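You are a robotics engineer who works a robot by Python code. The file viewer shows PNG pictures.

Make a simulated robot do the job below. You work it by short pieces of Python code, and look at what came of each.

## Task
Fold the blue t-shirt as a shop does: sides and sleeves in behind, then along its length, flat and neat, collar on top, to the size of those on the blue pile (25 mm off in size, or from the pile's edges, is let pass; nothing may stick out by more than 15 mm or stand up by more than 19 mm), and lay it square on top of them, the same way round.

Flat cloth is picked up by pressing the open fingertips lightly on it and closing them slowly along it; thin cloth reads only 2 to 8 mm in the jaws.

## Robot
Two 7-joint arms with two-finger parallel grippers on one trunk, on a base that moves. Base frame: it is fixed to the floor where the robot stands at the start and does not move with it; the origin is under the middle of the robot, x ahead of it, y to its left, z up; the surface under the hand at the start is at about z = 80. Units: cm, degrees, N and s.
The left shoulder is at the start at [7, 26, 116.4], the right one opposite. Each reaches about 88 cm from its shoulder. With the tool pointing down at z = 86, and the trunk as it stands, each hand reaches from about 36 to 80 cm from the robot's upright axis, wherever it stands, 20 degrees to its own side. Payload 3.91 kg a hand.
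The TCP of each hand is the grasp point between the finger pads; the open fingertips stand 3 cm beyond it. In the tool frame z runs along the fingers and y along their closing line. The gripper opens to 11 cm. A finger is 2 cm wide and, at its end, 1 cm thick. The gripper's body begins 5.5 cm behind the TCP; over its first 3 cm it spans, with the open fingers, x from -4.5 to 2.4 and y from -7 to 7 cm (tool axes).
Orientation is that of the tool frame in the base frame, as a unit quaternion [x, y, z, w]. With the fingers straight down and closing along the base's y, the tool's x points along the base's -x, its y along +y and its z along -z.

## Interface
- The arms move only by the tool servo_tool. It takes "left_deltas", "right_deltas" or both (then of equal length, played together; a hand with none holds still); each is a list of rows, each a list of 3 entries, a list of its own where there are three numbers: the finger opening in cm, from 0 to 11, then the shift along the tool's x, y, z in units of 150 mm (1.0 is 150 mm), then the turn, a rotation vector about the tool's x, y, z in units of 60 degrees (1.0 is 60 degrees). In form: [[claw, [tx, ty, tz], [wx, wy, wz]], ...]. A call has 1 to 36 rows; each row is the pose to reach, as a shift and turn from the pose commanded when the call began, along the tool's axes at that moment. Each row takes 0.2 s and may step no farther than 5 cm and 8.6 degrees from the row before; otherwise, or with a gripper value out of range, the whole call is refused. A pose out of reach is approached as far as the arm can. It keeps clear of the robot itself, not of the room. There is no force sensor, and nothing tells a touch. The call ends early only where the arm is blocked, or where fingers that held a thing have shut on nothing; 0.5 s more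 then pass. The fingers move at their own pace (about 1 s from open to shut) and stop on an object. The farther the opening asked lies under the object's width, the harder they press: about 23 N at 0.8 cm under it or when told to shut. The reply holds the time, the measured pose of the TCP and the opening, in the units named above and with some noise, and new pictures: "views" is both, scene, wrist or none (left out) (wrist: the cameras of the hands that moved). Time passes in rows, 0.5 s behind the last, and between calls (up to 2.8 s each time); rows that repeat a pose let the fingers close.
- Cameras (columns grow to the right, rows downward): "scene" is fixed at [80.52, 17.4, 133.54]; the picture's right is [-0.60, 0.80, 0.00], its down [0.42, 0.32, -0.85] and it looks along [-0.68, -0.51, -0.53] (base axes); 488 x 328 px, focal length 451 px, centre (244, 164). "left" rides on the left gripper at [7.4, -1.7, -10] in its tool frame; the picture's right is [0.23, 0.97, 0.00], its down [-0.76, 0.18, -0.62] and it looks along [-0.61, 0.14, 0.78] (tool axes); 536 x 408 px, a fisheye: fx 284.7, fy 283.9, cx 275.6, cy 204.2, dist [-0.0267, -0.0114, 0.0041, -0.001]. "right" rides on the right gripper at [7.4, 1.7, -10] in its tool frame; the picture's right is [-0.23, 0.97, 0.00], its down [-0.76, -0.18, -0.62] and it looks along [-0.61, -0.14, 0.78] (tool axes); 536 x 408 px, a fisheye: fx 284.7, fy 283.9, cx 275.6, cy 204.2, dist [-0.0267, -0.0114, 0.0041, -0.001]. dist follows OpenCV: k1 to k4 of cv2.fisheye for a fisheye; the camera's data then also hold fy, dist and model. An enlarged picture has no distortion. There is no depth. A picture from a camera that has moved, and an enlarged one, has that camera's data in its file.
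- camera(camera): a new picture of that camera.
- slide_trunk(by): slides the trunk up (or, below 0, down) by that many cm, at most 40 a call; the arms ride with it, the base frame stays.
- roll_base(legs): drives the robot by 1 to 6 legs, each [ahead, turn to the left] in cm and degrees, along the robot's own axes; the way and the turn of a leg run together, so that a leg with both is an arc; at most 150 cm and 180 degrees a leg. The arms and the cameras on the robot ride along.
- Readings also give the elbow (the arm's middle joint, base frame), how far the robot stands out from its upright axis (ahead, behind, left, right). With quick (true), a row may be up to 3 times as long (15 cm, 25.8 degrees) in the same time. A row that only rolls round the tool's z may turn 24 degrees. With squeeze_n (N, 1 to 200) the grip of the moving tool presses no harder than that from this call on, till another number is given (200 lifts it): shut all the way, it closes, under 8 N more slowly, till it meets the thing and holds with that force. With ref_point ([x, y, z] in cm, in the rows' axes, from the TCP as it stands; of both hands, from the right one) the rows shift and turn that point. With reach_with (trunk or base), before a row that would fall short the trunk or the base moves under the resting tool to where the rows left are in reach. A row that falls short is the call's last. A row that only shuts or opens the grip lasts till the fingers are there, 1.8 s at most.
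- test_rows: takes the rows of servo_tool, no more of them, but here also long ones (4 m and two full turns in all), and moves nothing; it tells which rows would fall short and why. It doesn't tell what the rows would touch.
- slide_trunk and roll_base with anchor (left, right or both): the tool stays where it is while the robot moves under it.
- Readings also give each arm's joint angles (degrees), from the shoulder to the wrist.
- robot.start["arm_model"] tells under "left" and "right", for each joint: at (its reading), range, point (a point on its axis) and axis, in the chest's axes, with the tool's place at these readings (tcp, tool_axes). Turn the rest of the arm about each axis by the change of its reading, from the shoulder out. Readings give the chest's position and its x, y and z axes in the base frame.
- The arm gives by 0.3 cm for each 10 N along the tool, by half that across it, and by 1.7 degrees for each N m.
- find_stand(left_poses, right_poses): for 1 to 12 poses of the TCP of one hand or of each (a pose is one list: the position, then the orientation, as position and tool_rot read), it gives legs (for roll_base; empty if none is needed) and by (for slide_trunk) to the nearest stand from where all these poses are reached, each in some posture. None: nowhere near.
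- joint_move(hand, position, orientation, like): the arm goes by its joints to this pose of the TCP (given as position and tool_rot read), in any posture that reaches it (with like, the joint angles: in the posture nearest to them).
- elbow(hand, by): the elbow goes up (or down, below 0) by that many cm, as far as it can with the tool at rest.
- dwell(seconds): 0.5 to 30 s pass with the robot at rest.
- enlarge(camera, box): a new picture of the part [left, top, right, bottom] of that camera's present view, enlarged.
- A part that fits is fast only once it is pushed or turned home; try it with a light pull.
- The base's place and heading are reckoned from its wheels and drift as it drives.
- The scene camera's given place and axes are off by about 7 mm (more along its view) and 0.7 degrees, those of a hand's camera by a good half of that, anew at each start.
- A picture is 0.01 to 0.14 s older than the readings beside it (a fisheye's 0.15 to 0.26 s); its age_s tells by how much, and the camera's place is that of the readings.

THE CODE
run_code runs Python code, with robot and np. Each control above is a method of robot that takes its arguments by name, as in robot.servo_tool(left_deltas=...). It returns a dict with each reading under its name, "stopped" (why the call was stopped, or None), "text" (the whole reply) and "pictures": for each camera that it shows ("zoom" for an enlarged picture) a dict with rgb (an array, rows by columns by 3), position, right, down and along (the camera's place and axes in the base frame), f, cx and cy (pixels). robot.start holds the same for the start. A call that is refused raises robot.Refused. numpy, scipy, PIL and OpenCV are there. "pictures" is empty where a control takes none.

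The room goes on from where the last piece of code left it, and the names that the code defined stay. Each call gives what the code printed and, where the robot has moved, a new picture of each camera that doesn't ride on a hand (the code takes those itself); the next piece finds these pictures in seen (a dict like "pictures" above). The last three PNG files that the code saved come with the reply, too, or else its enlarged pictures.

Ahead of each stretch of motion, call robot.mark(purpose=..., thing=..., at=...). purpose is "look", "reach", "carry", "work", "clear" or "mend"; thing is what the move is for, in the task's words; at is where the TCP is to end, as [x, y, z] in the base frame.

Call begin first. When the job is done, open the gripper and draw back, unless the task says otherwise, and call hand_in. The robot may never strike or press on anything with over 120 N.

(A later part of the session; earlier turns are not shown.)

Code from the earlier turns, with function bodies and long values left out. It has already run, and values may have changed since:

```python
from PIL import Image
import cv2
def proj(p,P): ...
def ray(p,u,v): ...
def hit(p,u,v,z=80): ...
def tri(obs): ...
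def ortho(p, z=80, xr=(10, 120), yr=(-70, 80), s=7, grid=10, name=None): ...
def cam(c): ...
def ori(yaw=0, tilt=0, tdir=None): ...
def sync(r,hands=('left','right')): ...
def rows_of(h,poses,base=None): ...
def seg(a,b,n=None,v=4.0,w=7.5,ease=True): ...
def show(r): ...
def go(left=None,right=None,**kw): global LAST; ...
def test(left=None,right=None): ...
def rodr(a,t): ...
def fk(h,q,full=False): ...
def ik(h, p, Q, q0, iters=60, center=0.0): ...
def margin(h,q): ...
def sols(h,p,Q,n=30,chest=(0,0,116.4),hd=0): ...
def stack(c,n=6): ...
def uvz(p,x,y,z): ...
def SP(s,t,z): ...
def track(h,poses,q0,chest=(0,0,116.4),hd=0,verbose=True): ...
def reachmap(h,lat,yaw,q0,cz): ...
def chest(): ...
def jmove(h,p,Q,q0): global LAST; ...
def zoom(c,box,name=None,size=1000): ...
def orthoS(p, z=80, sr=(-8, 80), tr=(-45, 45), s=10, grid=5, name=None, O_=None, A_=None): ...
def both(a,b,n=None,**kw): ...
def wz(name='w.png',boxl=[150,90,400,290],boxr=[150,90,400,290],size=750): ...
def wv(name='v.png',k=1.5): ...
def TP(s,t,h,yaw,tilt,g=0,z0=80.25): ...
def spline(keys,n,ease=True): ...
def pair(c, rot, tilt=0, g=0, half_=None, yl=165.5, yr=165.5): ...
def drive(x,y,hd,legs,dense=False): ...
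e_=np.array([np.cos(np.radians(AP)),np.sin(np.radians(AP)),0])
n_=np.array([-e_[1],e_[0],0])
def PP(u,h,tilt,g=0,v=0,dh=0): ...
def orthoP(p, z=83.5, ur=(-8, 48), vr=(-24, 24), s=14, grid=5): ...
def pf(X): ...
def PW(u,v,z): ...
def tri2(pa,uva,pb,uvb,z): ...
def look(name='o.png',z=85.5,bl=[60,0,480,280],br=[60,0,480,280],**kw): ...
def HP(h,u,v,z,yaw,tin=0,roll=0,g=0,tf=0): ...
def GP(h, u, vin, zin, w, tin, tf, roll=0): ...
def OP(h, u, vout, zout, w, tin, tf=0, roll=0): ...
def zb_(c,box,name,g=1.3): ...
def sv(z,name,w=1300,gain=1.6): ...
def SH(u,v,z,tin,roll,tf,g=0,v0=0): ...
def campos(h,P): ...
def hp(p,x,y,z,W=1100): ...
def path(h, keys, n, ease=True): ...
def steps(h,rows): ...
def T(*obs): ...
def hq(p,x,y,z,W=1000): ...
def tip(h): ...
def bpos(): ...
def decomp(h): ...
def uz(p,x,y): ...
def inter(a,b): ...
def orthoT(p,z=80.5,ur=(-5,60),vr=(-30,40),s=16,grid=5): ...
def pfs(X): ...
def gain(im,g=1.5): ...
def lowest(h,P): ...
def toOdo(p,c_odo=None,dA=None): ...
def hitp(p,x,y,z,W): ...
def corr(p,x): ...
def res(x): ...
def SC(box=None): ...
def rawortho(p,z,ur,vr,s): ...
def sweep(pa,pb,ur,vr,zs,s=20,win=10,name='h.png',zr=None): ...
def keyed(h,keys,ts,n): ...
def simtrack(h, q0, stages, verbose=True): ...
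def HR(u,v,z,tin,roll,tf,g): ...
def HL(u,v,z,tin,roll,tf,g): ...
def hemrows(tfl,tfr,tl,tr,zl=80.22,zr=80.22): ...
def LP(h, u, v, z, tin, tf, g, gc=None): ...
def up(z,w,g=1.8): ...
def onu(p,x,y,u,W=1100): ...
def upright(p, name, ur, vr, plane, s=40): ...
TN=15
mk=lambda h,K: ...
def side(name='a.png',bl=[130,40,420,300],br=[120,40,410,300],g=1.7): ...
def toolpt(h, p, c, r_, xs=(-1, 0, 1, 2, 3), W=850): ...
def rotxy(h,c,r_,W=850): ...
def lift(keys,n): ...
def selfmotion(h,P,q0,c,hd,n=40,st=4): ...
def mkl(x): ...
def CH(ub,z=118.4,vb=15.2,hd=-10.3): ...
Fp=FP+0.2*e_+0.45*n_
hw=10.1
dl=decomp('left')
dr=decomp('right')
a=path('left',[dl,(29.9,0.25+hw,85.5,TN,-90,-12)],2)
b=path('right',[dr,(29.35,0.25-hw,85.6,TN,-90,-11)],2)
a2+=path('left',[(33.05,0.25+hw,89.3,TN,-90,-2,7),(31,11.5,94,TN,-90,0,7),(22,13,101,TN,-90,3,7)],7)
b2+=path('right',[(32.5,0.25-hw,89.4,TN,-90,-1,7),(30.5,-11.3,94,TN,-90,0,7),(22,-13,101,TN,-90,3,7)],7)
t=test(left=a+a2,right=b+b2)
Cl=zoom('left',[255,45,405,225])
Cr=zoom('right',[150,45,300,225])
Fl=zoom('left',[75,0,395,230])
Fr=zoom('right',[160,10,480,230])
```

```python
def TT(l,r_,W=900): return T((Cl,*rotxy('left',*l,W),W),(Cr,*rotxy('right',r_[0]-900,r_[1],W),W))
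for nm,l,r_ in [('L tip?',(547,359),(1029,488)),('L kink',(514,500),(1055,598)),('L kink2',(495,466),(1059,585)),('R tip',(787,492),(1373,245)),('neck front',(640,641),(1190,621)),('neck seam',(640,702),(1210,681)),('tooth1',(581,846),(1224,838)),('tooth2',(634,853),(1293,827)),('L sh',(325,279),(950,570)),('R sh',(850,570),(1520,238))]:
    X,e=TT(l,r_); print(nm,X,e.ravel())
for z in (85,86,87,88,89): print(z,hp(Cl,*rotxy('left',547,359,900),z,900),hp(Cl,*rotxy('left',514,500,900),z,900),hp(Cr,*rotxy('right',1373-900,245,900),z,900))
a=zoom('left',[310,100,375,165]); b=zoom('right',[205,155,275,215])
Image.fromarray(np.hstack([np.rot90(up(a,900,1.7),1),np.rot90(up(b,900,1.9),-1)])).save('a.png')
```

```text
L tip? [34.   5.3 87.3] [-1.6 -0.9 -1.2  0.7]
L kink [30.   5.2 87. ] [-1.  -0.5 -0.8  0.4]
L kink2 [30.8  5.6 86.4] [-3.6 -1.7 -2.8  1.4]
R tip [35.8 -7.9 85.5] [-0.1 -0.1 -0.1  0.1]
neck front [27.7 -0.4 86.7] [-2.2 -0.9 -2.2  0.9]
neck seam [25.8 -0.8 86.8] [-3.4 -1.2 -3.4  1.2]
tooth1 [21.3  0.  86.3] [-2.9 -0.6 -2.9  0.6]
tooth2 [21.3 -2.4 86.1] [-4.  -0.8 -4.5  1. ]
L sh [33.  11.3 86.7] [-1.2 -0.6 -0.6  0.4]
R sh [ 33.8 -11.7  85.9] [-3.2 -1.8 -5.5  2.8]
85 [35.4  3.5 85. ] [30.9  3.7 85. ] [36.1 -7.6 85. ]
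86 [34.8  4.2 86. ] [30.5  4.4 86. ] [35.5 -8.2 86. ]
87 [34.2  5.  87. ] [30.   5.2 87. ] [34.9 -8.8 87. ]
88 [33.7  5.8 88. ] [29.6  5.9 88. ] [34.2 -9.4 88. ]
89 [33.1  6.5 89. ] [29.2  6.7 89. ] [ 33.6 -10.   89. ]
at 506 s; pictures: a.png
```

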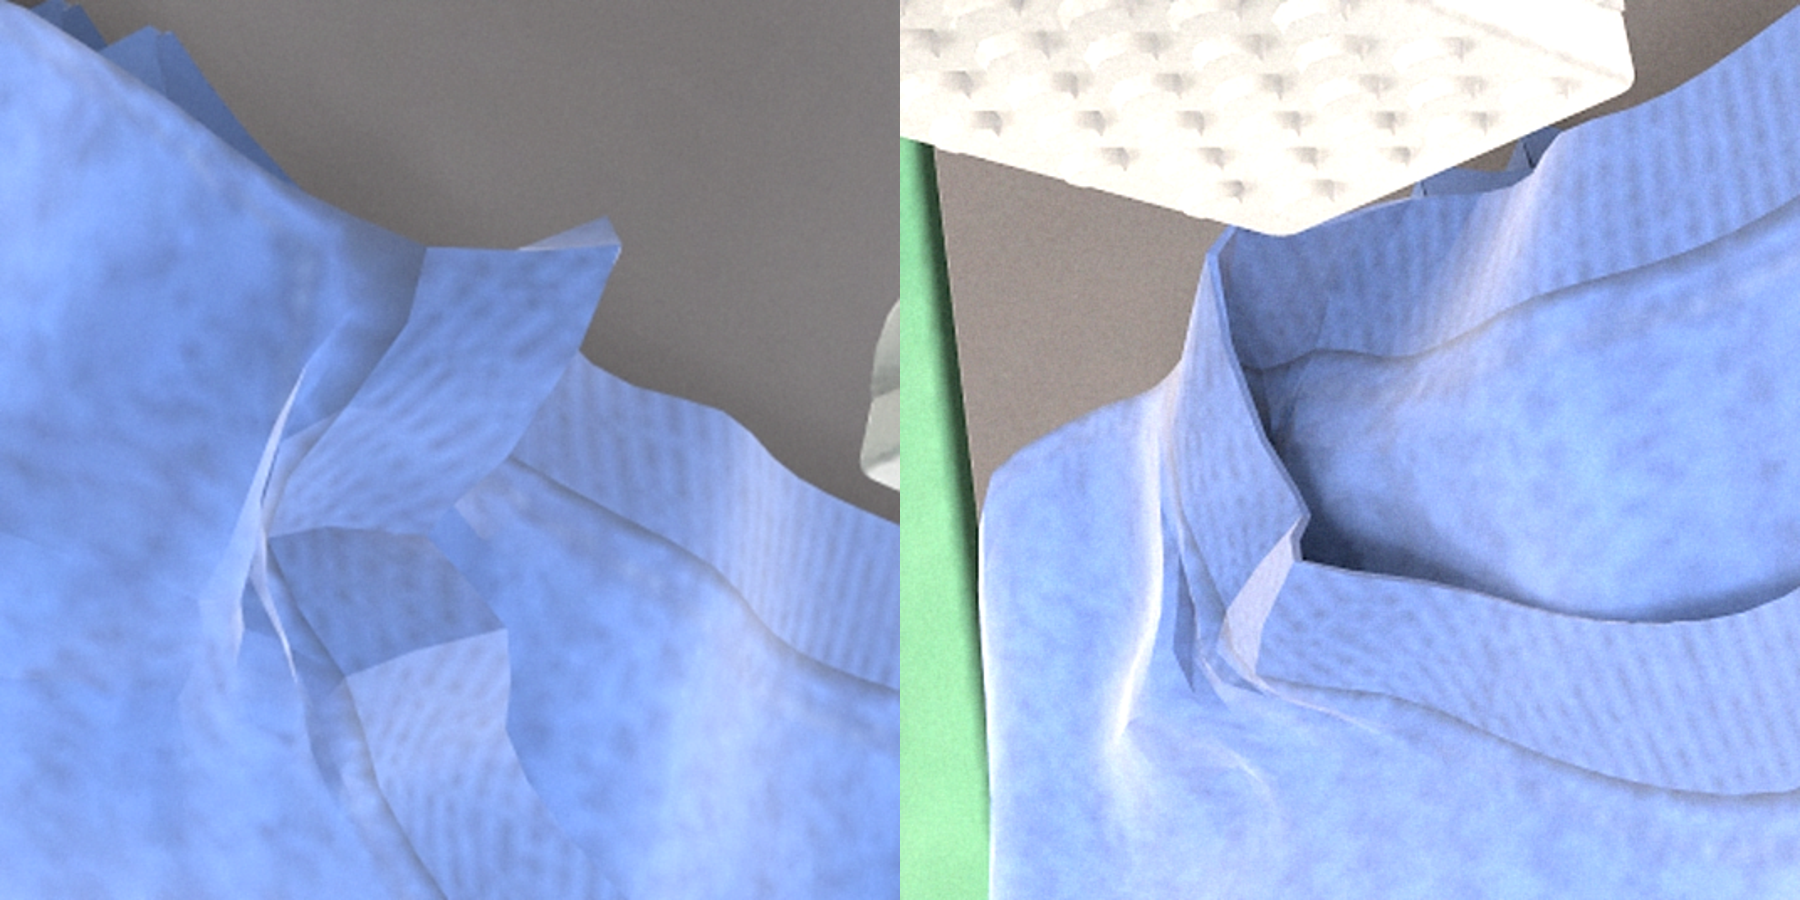

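```python
def tiles(c,ur=(-1,37),vr=(-16,16),z=85.5,nu=3,nv=2):
    p=cam(c); out=[]
    us=np.linspace(*ur,nu+1); vs=np.linspace(*vr,nv+1)
    for i in range(nu):
        for j in range(nv):
            P=np.array([proj(p,PW(u,v,zz)) for u in (us[i]-1,us[i+1]+1) for v in (vs[j]-1,vs[j+1]+1) for zz in (z-2,z+2)])
            x0,y0=np.clip(P.min(0),0,[530,400]); x1,y1=np.clip(P.max(0),10,[536,408])
            if x1-x0>15 and y1-y0>15: out.append(zoom(c,[int(x0),int(y0),int(x1),int(y1)]))
    return out
TL0=tiles('left'); TR0=tiles('right')
robot.mark(purpose='reach',thing='blue t-shirt (left collar tip, to smooth it flat)',at=list(map(float,PW(30,7,89))))
dl=decomp('left'); dr=decomp('right')
a=path('left',[dl+(7,),(27.5,11,97.5,TN,-90,6,0)],5); b=path('right',[dr+(7,),(15,-13.5,103,TN,-90,3,7)],5)
t=test(left=a,right=b)
if 'every row is in reach' in t['text']:
    r=go(left=a,right=b); Zl,Zr=wv()
    TL1=tiles('left'); TR1=tiles('right')
```

```text
every row is in reach
t 507.3 stopped None
  left [83.49, 59.72, 100.35] [0.759, 0.636, -0.067, 0.123] g 0.0 J [109.7, 5.5, -113.6, 76.5, -56.2, 21.4, 81.3] el [71.6, 88.6, 130.1]
  right [67.14, 36.02, 105.96] [-0.646, 0.752, 0.063, 0.117] g 7.0 J [120.5, 42.1, -111.7, 107.1, -67.3, 25.8, 62.7] el [43.5, 17.2, 132.8]
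  base [23.65, 73.1, -14.3] chest [23.24, 73.12, 118.51]
at 507 s; pictures: scene, v.png
```

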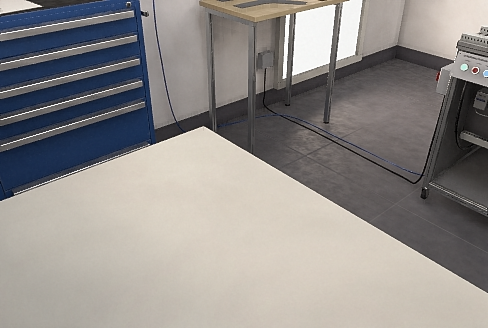

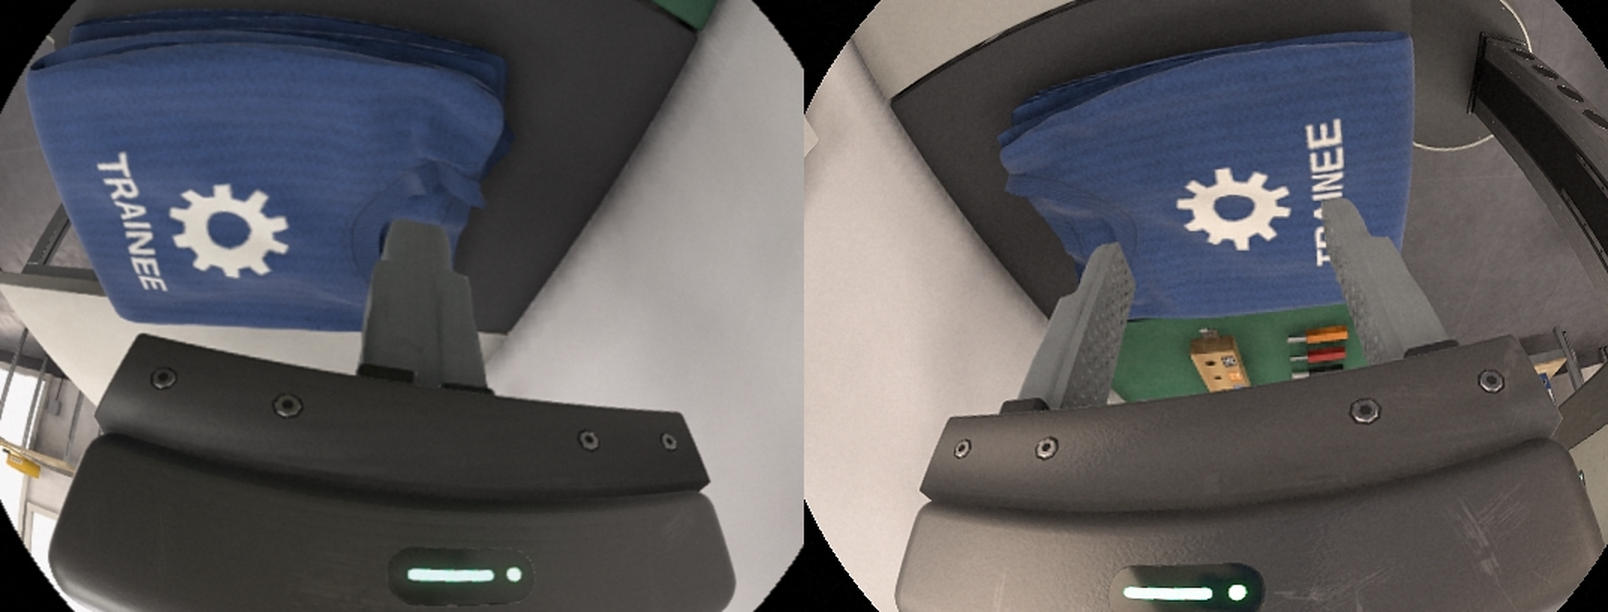

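```python
def prep(p):
    if 'hp_' not in p:
        I=p['rgb'].astype(np.float32); g=np.log(I.mean(2)+5)
        m=((I[...,2]>I[...,0]*1.25)|(I.min(2)>150)&False).astype(np.float32)
        p['hp_']=g; p['m_']=m
    return p
def mos(L,z,ur,vr,s):
    us=ur[1]-(np.arange(int((ur[1]-ur[0])*s))+.5)/s; vs=vr[1]-(np.arange(int((vr[1]-vr[0])*s))+.5)/s
    U,V=np.meshgrid(us,vs,indexing='ij'); P=Fp+U[...,None]*e_+V[...,None]*n_+np.array([0,0,z])
    acc=np.zeros(U.shape,np.float32); w=np.zeros(U.shape,np.float32)
    for p in L:
        prep(p); uv=proj(p,P).astype(np.float32)
        g=cv2.remap(p['hp_'],uv[...,0],uv[...,1],cv2.INTER_LINEAR,borderMode=cv2.BORDER_REPLICATE)
        m=cv2.remap(p['m_'],uv[...,0],uv[...,1],cv2.INTER_LINEAR,borderValue=0)
        m=cv2.erode((m>0.9).astype(np.float32),np.ones((5,5),np.uint8))
        G=lambda x,sg:cv2.GaussianBlur(x,(0,0),sg)
        f=G(g*m,1.0)/(G(m,1.0)+1e-4)-G(g*m,5)/(G(m,5)+1e-4)
        acc+=np.clip(f,-.03,.03)*m; w+=m
    return acc/np.maximum(w,1),w>0
def cost(La,Lb,zs,ur,vr,s,win):
    C=[];G=lambda x:cv2.GaussianBlur(x,(0,0),win)
    for z in zs:
        a_,ma=mos(La,z,ur,vr,s); b_,mb=mos(Lb,z,ur,vr,s); m=(ma&mb).astype(np.float32)
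        c=G(a_*b_*m)/np.sqrt(G(a_*a_*m)*G(b_*b_*m)+1e-13); c[G(m)<0.4]=-1; C.append(c)
    return np.array(C)
def hshow(C,zs,ur,vr,s,zr=(84,88),th=0.3):
    H=np.array(zs)[C.argmax(0)]; Q=C.max(0)
    col=cv2.applyColorMap(np.clip((H-zr[0])/(zr[1]-zr[0])*255,0,255).astype(np.uint8),cv2.COLORMAP_TURBO)[...,::-1].copy(); col[Q<th]=40
    k=26/s; col=cv2.resize(col,None,fx=k,fy=k,interpolation=cv2.INTER_NEAREST)
    for u in np.arange(np.ceil(ur[0])+1,ur[1],2):
        cv2.putText(col,'%d'%u,(0,int((ur[1]-u)*26)+4),0,.45,(255,120,255),1,cv2.LINE_AA)
        for v in np.arange(np.ceil(vr[0])+2,vr[1],2):
            r_,c_=int((ur[1]-u)*s),int((vr[1]-v)*s)
            if Q[r_,c_]>th: cv2.putText(col,'%.1f'%(H[r_,c_]-80),(int(c_*k)-12,int(r_*k)+4),0,.45,(0,0,0),1,cv2.LINE_AA)
    for v in np.arange(np.ceil(vr[0])+2,vr[1],2): cv2.putText(col,'%d'%v,(int((vr[1]-v)*26)-8,12),0,.45,(255,120,255),1,cv2.LINE_AA)
    return col,H,Q
ur,vr,s=(-1,37),(-16,16),14; zs=np.arange(82,89,0.12)
CL=cost(TL0,TL1,zs,ur,vr,s,8); CR=cost(TR0,TR1,zs,ur,vr,s,8)
c1,HLm,QL=hshow(CL,zs,ur,vr,s); c2,HRm,QR=hshow(CR,zs,ur,vr,s)
Image.fromarray(np.hstack([c1,c2])).save('h.png')
```

```text
at 507 s; pictures: h.png
```

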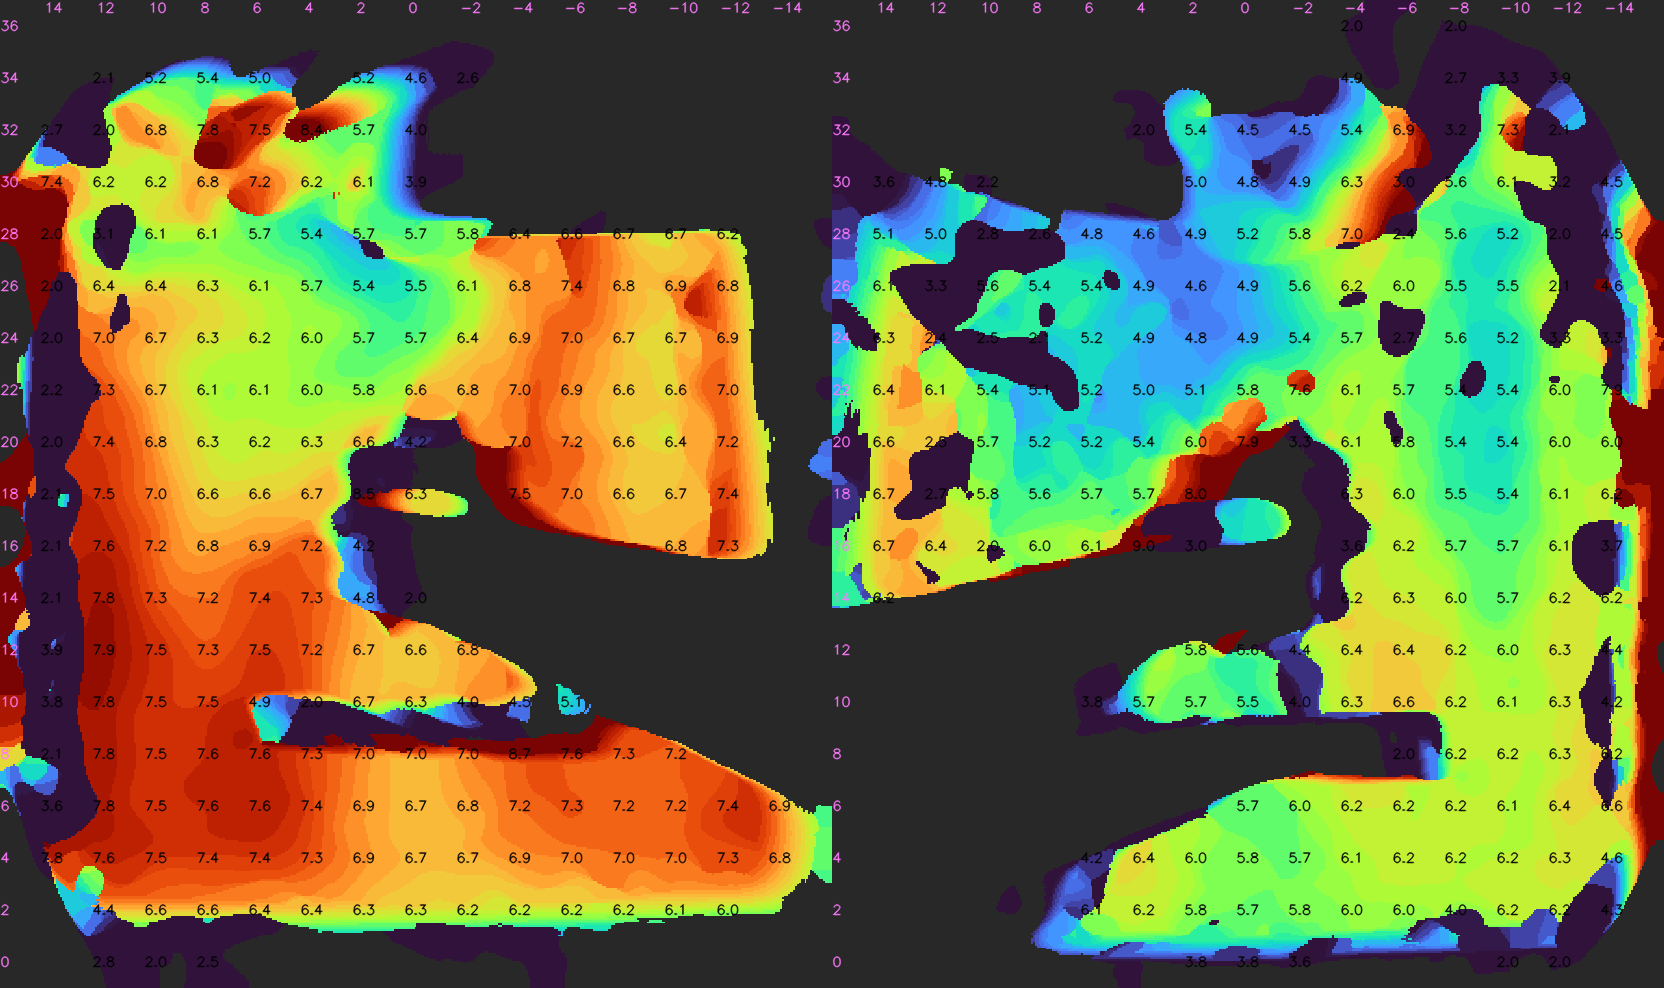

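```python
import copy
# matches between the views: take the per-camera maps as a first guess, then measure the residual shift between left and right mosaics
Hm=np.where((QL>0.5)&(QR>0.5),(HLm+HRm)/2,np.nan)
def mosH(L,Hs,du=0):
    us=ur[1]-(np.arange(Hs.shape[0])+.5)/s; vs=vr[1]-(np.arange(Hs.shape[1])+.5)/s
    U,V=np.meshgrid(us+du,vs,indexing='ij'); P=Fp+U[...,None]*e_+V[...,None]*n_+Hs[...,None]*np.array([0,0,1.])
    acc=np.zeros(U.shape,np.float32); w=np.zeros(U.shape,np.float32)
    for p in L:
        prep(p); uv=proj(p,P).astype(np.float32)
        g=cv2.remap(p['hp_'],uv[...,0],uv[...,1],cv2.INTER_LINEAR,borderMode=cv2.BORDER_REPLICATE)
        m=cv2.remap(p['m_'],uv[...,0],uv[...,1],cv2.INTER_LINEAR,borderValue=0)
        m=cv2.erode((m>0.9).astype(np.float32),np.ones((5,5),np.uint8)); G=lambda x,sg:cv2.GaussianBlur(x,(0,0),sg)
        f=G(g*m,1.0)/(G(m,1.0)+1e-4)-G(g*m,5)/(G(m,5)+1e-4); acc+=np.clip(f,-.03,.03)*m; w+=m
    return acc/np.maximum(w,1),w>0
print('far right table corner',T((Zl,509,333,804),(Zr,892-804,101,804)))
print('single-view on z=80:',hp(Zl,509,333,80,804),hp(Zr,88,101,80,804),hp(Zl,697,33,80,804))
a=zoom('left',[50,90,210,210]); b=zoom('right',[235,70,375,190])
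Image.fromarray(np.hstack([np.rot90(up(a,900,1.4),1),np.rot90(up(b,900,1.4),-1)])).save('a.png')
El=zoom('left',[0,0,200,110]); El2=zoom('left',[160,0,360,130])
Image.fromarray(np.hstack([up(El,900,1.9),up(El2,900,1.9)])).save('b.png')
```

```text
far right table corner (array([ 47.6, -20.2,  79.7]), array([[-1.3, -1.2],
       [-1.7,  1.2]]))
single-view on z=80: [ 47.8 -20.1  80. ] [ 46.8 -20.2  80. ] [47.5 21.4 80. ]
at 507 s; pictures: a.png, b.png
```

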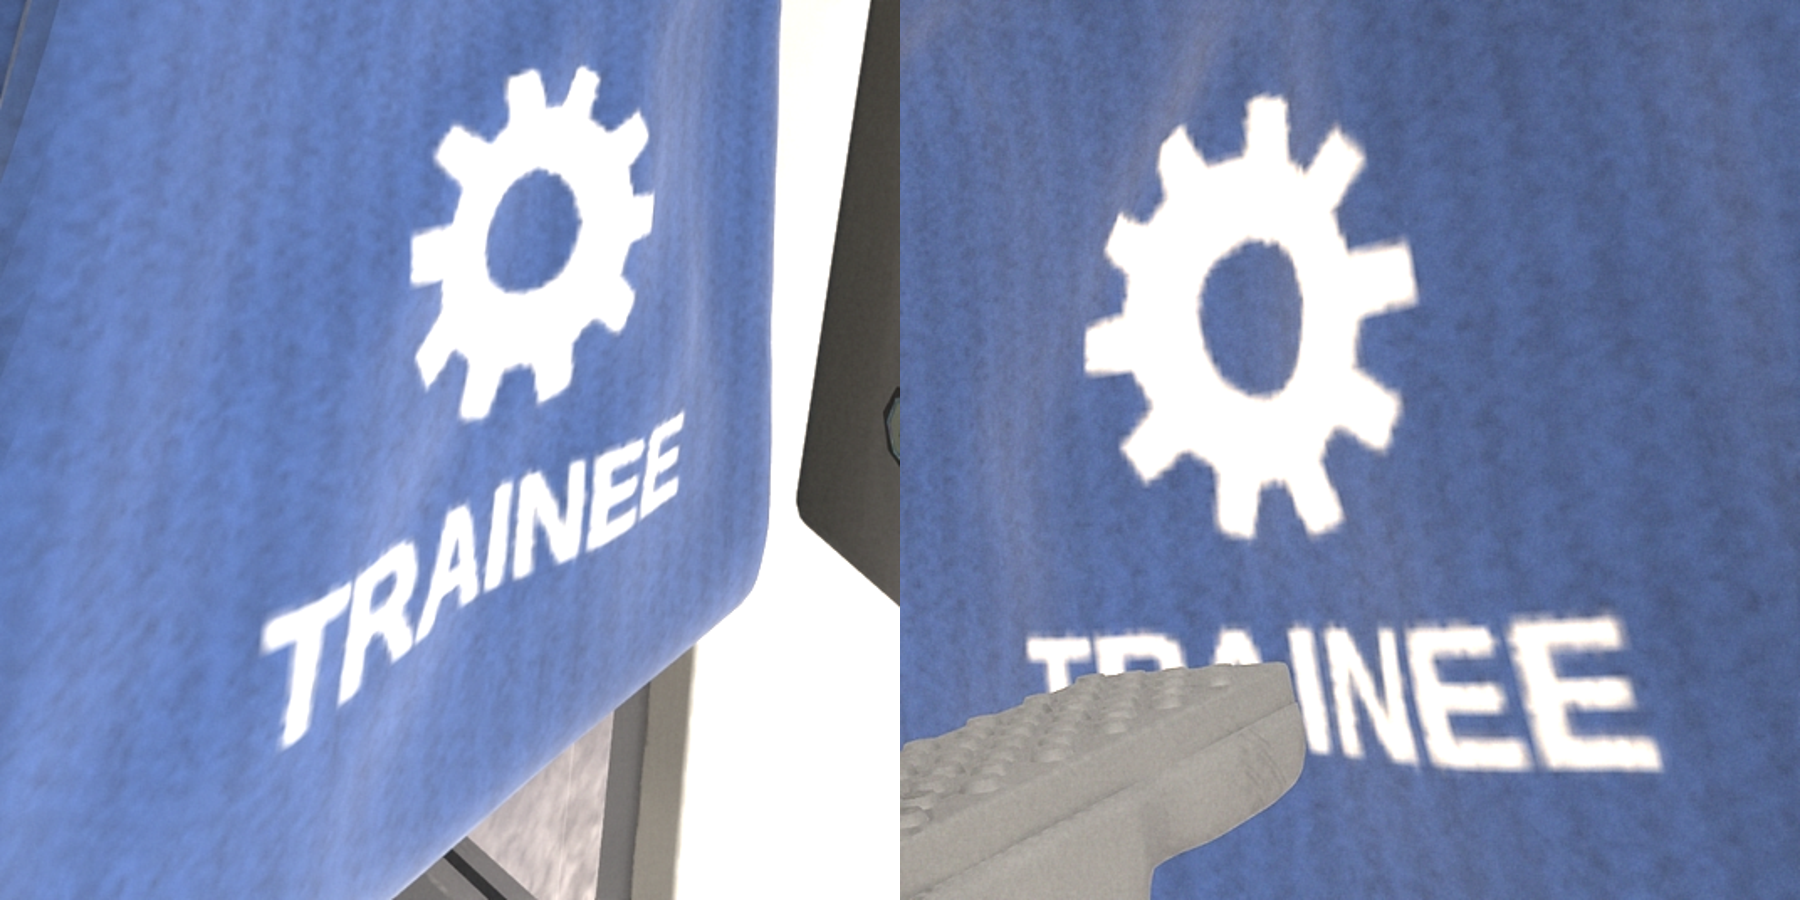

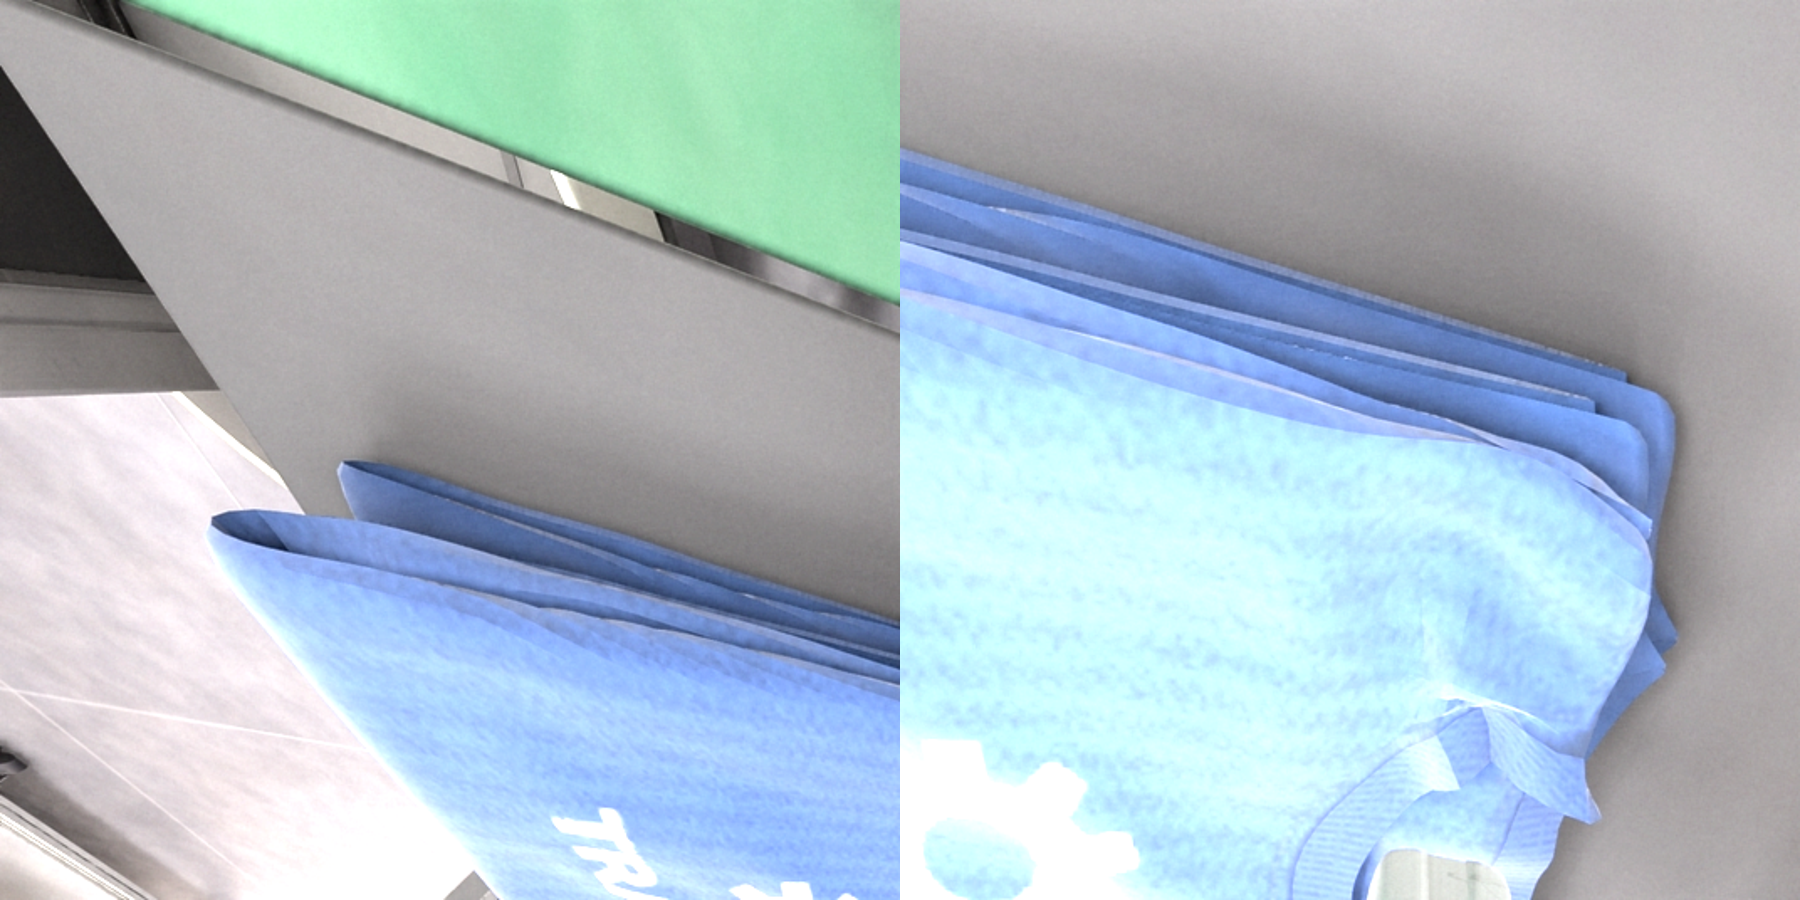

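```python
pts=[]
for nm,l,r_ in [('T tl',(263,625),(1028,639)),('E tr',(684,412),(1619,618)),('E br',(677,494),(1662,770)),('hole',(534,231),(1251,317)),('toothL',(411,258),(1085,352)),('toothR',(653,209),(1414,272)),('tooth top',(524,72),(1172,132))]:
    X,e=T((a,*rotxy('left',*l,900),900),(b,*rotxy('right',r_[0]-900,r_[1],900),900)); print(nm,X,e.ravel()); pts.append(X)
Hs=np.where(QL>0.6,HLm,np.nan)
both_=(QL>0.6)&(QR>0.6)&(abs(HLm-HRm-1)<0.8)
print('L-R',np.nanmedian((HLm-HRm)[both_]),'median L',np.nanmedian(HLm[both_]),'median R',np.nanmedian(HRm[both_]))
for X in pts:
    r_,c_=int((ur[1]-X[0])*s),int((vr[1]-X[1])*s); w=(slice(r_-28,r_+28),slice(c_-28,c_+28))
    print(X,np.median(HLm[w][QL[w]>0.7]).round(2) if (QL[w]>0.7).any() else None,np.median(HRm[w][QR[w]>0.7]).round(2) if (QR[w]>0.7).any() else None)
print('pile low: near corner',hp(El,343,463,81,900),'far corner',hp(El2,1665-900,398,81,900),'tip',hp(El2,1678-900,640,80.8,900))
print('pile top: far corner',hp(El2,1640-900,430,82.6,900),'tip',hp(El2,1666-900,667,82.4,900))
print('mine: near corner',hp(El,213,518,85.5,900),'lower edge',hp(El,250,510,84.2,900),hp(El,600,575,84.2,900),hp(El2,1100-900,300,84.2,900),'far',hp(El2,1650-900,522,84.5,900),hp(El2,1648-900,560,86,900))
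```

```text
T tl [10.   6.8 87.3] [-9.  -1.4 -5.6 -2.1]
E tr [ 9.9 -8.3 87. ] [-4.9 -0.2 -7.9 -1.6]
E br [ 7.4 -8.4 86.9] [-5.2  0.  -8.2 -2. ]
hole [16.5 -0.8 86.3] [-4.6 -1.1 -5.6 -0.5]
toothL [16.6  4.  86.8] [-6.8 -1.7 -6.3 -0.9]
toothR [16.6 -5.5 86.9] [-5.3 -1.1 -8.2 -0.4]
tooth top [21.1  0.5 86.3] [-4.  -1.4 -5.   0.2]
L-R 0.9600000000000364 median L 86.80000000000018 median R 85.84000000000015
[10.   6.8 87.3] 87.52 None
[ 9.9 -8.3 87. ] 87.28 86.2
[ 7.4 -8.4 86.9] 87.16 86.2
[16.5 -0.8 86.3] 86.44 85.12
[16.6  4.  86.8] 86.8 82.84
[16.6 -5.5 86.9] 87.04 86.2
[21.1  0.5 86.3] 86.2 86.92
pile low: near corner [ 2.7 14.4 81. ] far corner [33.7 13.3 81. ] tip [36.9  7.1 80.8]
pile top: far corner [32.9 13.  82.6] tip [36.2  7.1 82.4]
mine: near corner [ 1.7 13.4 85.5] lower edge [ 1.6 13.4 84.2] [11.6 14.  84.2] [20.6 13.5 84.2] far [33.3 11.8 84.5] [33.  11.6 86. ]
at 507 s; pictures: none, as the robot has not moved
```

```python
robot.mark(purpose='work',thing='blue t-shirt (smooth the left collar tip flat)',at=list(map(float,PW(35.5,6.8,87.5))))
dl=decomp('left')
a=path('left',[dl,(30.2,8.6,90,12,-90,8),(30.8,7.5,86.8,10,-90,8)],6)
a+=path('left',[(30.8,7.5,86.8,10,-90,8),(31.4,6.5,85.4,10,-90,8),(32.8,6.3,84.7,10,-90,8),(34.6,6.6,84.4,10,-90,8),(35.9,6.9,84.6,10,-90,8)],8,ease=False)
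a+=path('left',[(35.9,6.9,84.6,10,-90,8),(36.0,7.2,87,10,-90,8),(33,9.5,92,13,-90,7),(27.5,11,97.5,TN,-90,6)],8)
print(steps('left',a)); t=test(left=a)
if 'every row is in reach' in t['text']:
    r=go(left=a); Zl,Zr=wv()
    Cl=zoom('left',[215,50,355,190]); Cr=zoom('right',[115,60,255,200])
    Image.fromarray(np.hstack([np.rot90(up(Cl,900,1.7),1),np.rot90(up(Cr,900,1.7),-1)])).save('a.png')
```

```text
(np.float64(2.52), np.float64(1.45))
every row is in reach
t 512.2 stopped None
  left [83.54, 59.76, 100.38] [0.76, 0.635, -0.065, 0.122] g 0.0 J [107.2, 6.0, -108.5, 74.9, -61.6, 18.9, 77.9] el [72.1, 88.7, 128.8]
  right [67.19, 36.02, 105.9] [-0.646, 0.752, 0.064, 0.116] g 7.0 J [120.4, 42.0, -111.8, 106.9, -67.2, 25.9, 62.6] el [43.6, 17.2, 132.8]
  base [23.65, 73.1, -14.3] chest [23.25, 73.13, 118.54]
at 512 s; pictures: scene, v.png, a.png
```

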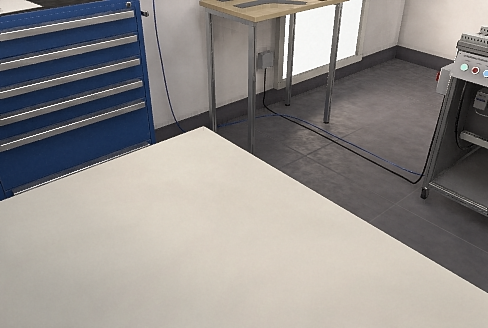

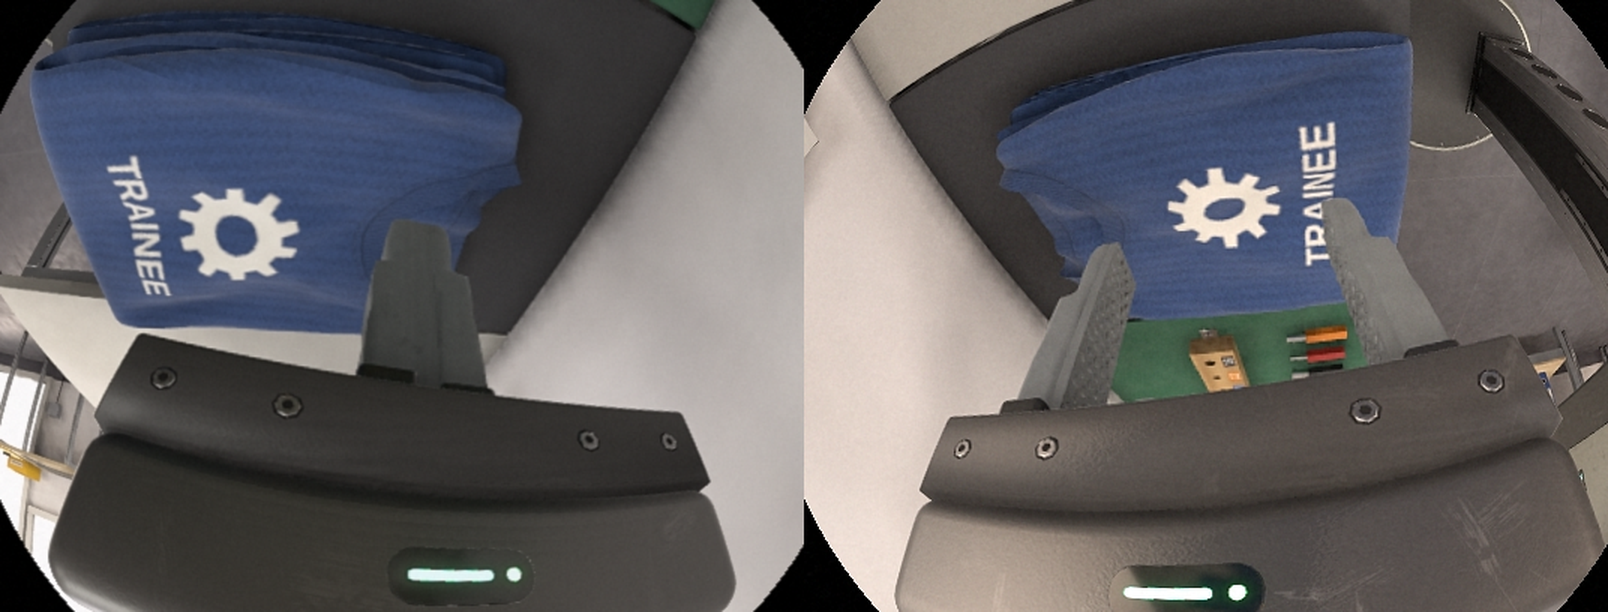

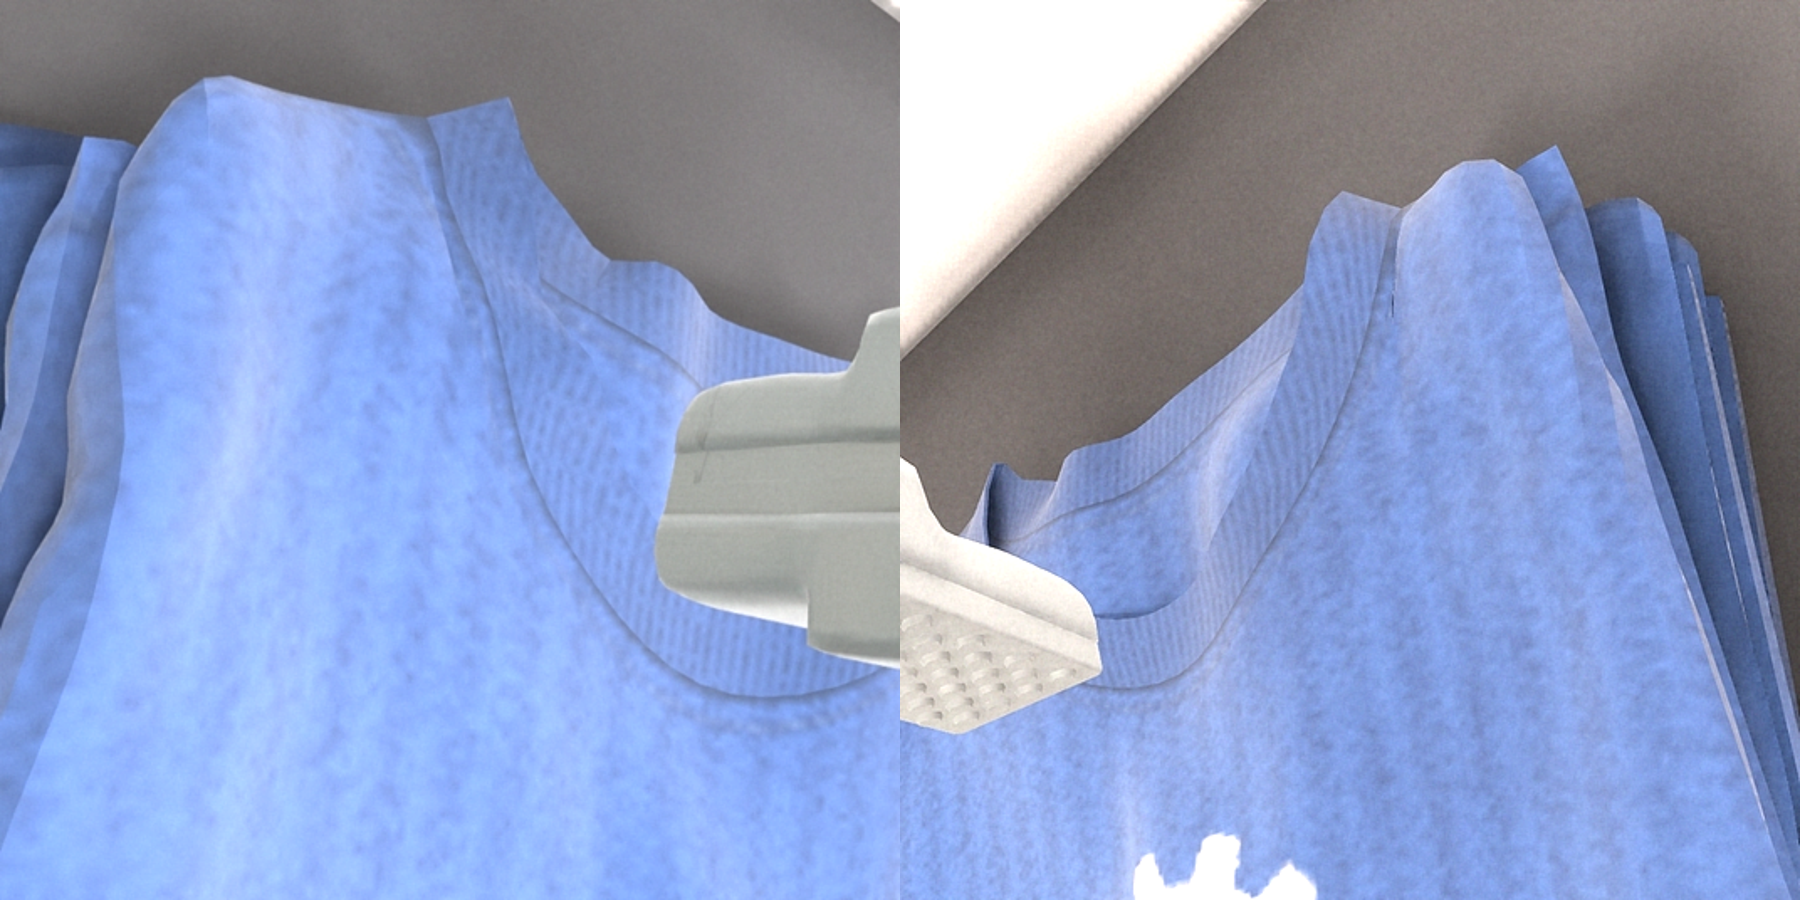

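```python
print('L tip',TT((511,97),(997,463)),'bump',TT((675,266),(1072,448)))
for z in (84,85,86): print(z,'L tip',hp(Cl,*rotxy('left',511,97,900),z,900),'L sh',hp(Cl,*rotxy('left',210,78,900),z,900),'R tip',hp(Cr,*rotxy('right',1341-900,191,900),z,900),'R sh',hp(Cr,*rotxy('right',1485-900,160,900),z,900),'R hem',hp(Cr,*rotxy('right',1557-900,146,900),z,900))
TL2=tiles('left',ur=(-1,39)); TR2=tiles('right',ur=(-1,39))
Fl=zoom('left',[10,0,370,230]); Fr=zoom('right',[115,10,425,230])
A=gain(orthoP(Fl,z=85.3,ur=(-4,42),vr=(-20,20),s=20,grid=2),1.5)
B=gain(orthoP(Fr,z=85.3,ur=(-4,42),vr=(-20,20),s=20,grid=2),1.5)
Image.fromarray(np.hstack([A,B])).save('a.png')
```

```text
L tip (array([37.1,  5.5, 84.4]), array([[-2.5, -1.8],
       [-1.6,  0.8]])) bump (array([35.1,  1.6, 85.1]), array([[-1.2, -0.8],
       [-0.9,  0.4]]))
84 L tip [37.4  5.2 84. ] L sh [35.2 10.7 84. ] R tip [37.1 -7.7 84. ] R sh [ 35.1 -11.2  84. ] R hem [ 34.3 -12.7  84. ]
85 L tip [36.9  5.9 85. ] L sh [34.8 11.1 85. ] R tip [36.2 -8.2 85. ] R sh [ 34.4 -11.6  85. ] R hem [ 33.6 -13.1  85. ]
86 L tip [36.4  6.6 86. ] L sh [34.3 11.6 86. ] R tip [35.4 -8.8 86. ] R sh [ 33.6 -12.   86. ] R hem [ 32.8 -13.5  86. ]
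at 512 s; pictures: a.png
```

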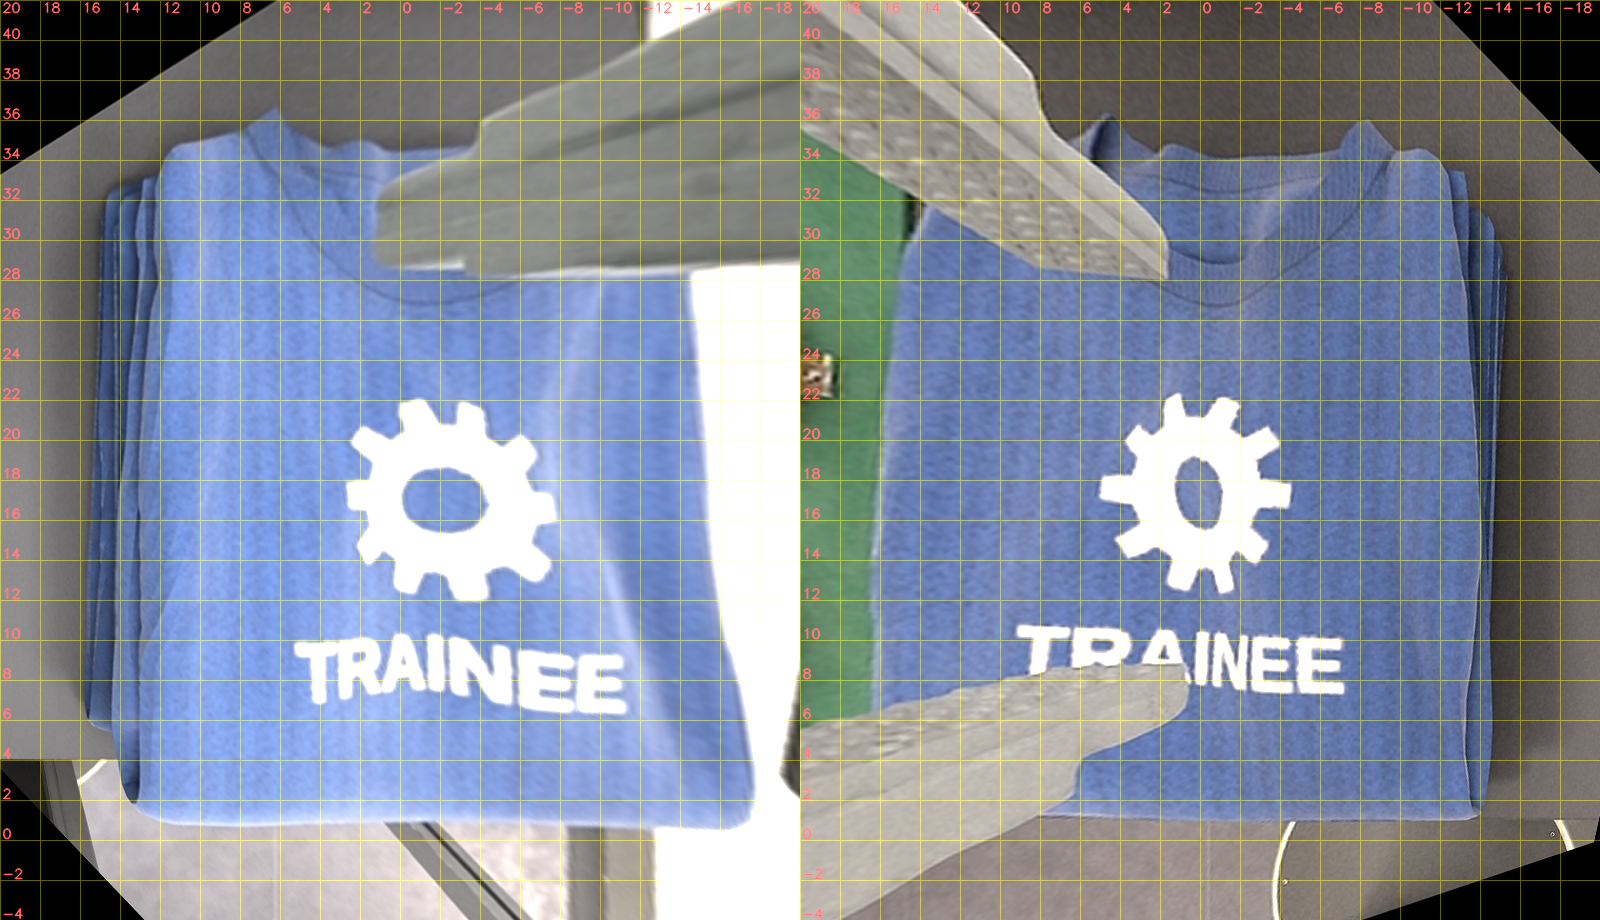

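```python
dl=decomp('left'); dr=decomp('right')
a=path('left',[dl+(0,),(8,13.5,104,TN,-90,6,7)],8); b=path('right',[dr+(7,),(5,-13.5,104,TN,-90,3,7)],8)
robot.mark(purpose='clear',thing='folded blue t-shirt',at=list(map(float,a[-1][0])))
t=test(left=a,right=b)
if 'every row is in reach' in t['text']:
    r=go(left=a,right=b); Zl,Zr=wv()
    TL3=tiles('left',ur=(-1,39)); TR3=tiles('right',ur=(-1,39))
    ur=(-1,39); zs=np.arange(82,89.5,0.1)
    CL=cost(TL2,TL3,zs,ur,vr,s,8); CR=cost(TR2,TR3,zs,ur,vr,s,8)
    c1,HLm,QL=hshow(CL,zs,ur,vr,s,th=0.4); c2,HRm,QR=hshow(CR,zs,ur,vr,s,th=0.4)
    Image.fromarray(np.hstack([c1,c2])).save('h.png')
    Gl=zoom('left',[130,0,470,240]); Gr=zoom('right',[70,10,400,240])
    A=gain(orthoP(Gl,z=85.3,ur=(-4,42),vr=(-20,20),s=20,grid=2),1.5)
    B=gain(orthoP(Gr,z=85.3,ur=(-4,42),vr=(-20,20),s=20,grid=2),1.5)
    Image.fromarray(np.hstack([A,B])).save('a.png')
```

```text
every row is in reach
t 514.4 stopped None
  left [64.63, 65.41, 106.85] [0.758, 0.637, -0.064, 0.126] g 6.97 J [116.8, 15.0, -93.6, 123.1, -67.1, 11.2, 117.3] el [70.5, 95.0, 135.2]
  right [57.31, 37.64, 106.87] [-0.646, 0.752, 0.063, 0.117] g 7.0 J [125.1, 51.8, -106.7, 129.8, -68.6, 24.6, 77.0] el [37.7, 13.9, 132.6]
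  base [23.65, 73.1, -14.3] chest [23.25, 73.12, 118.5]
at 514 s; pictures: scene, v.png, h.png, a.png
```

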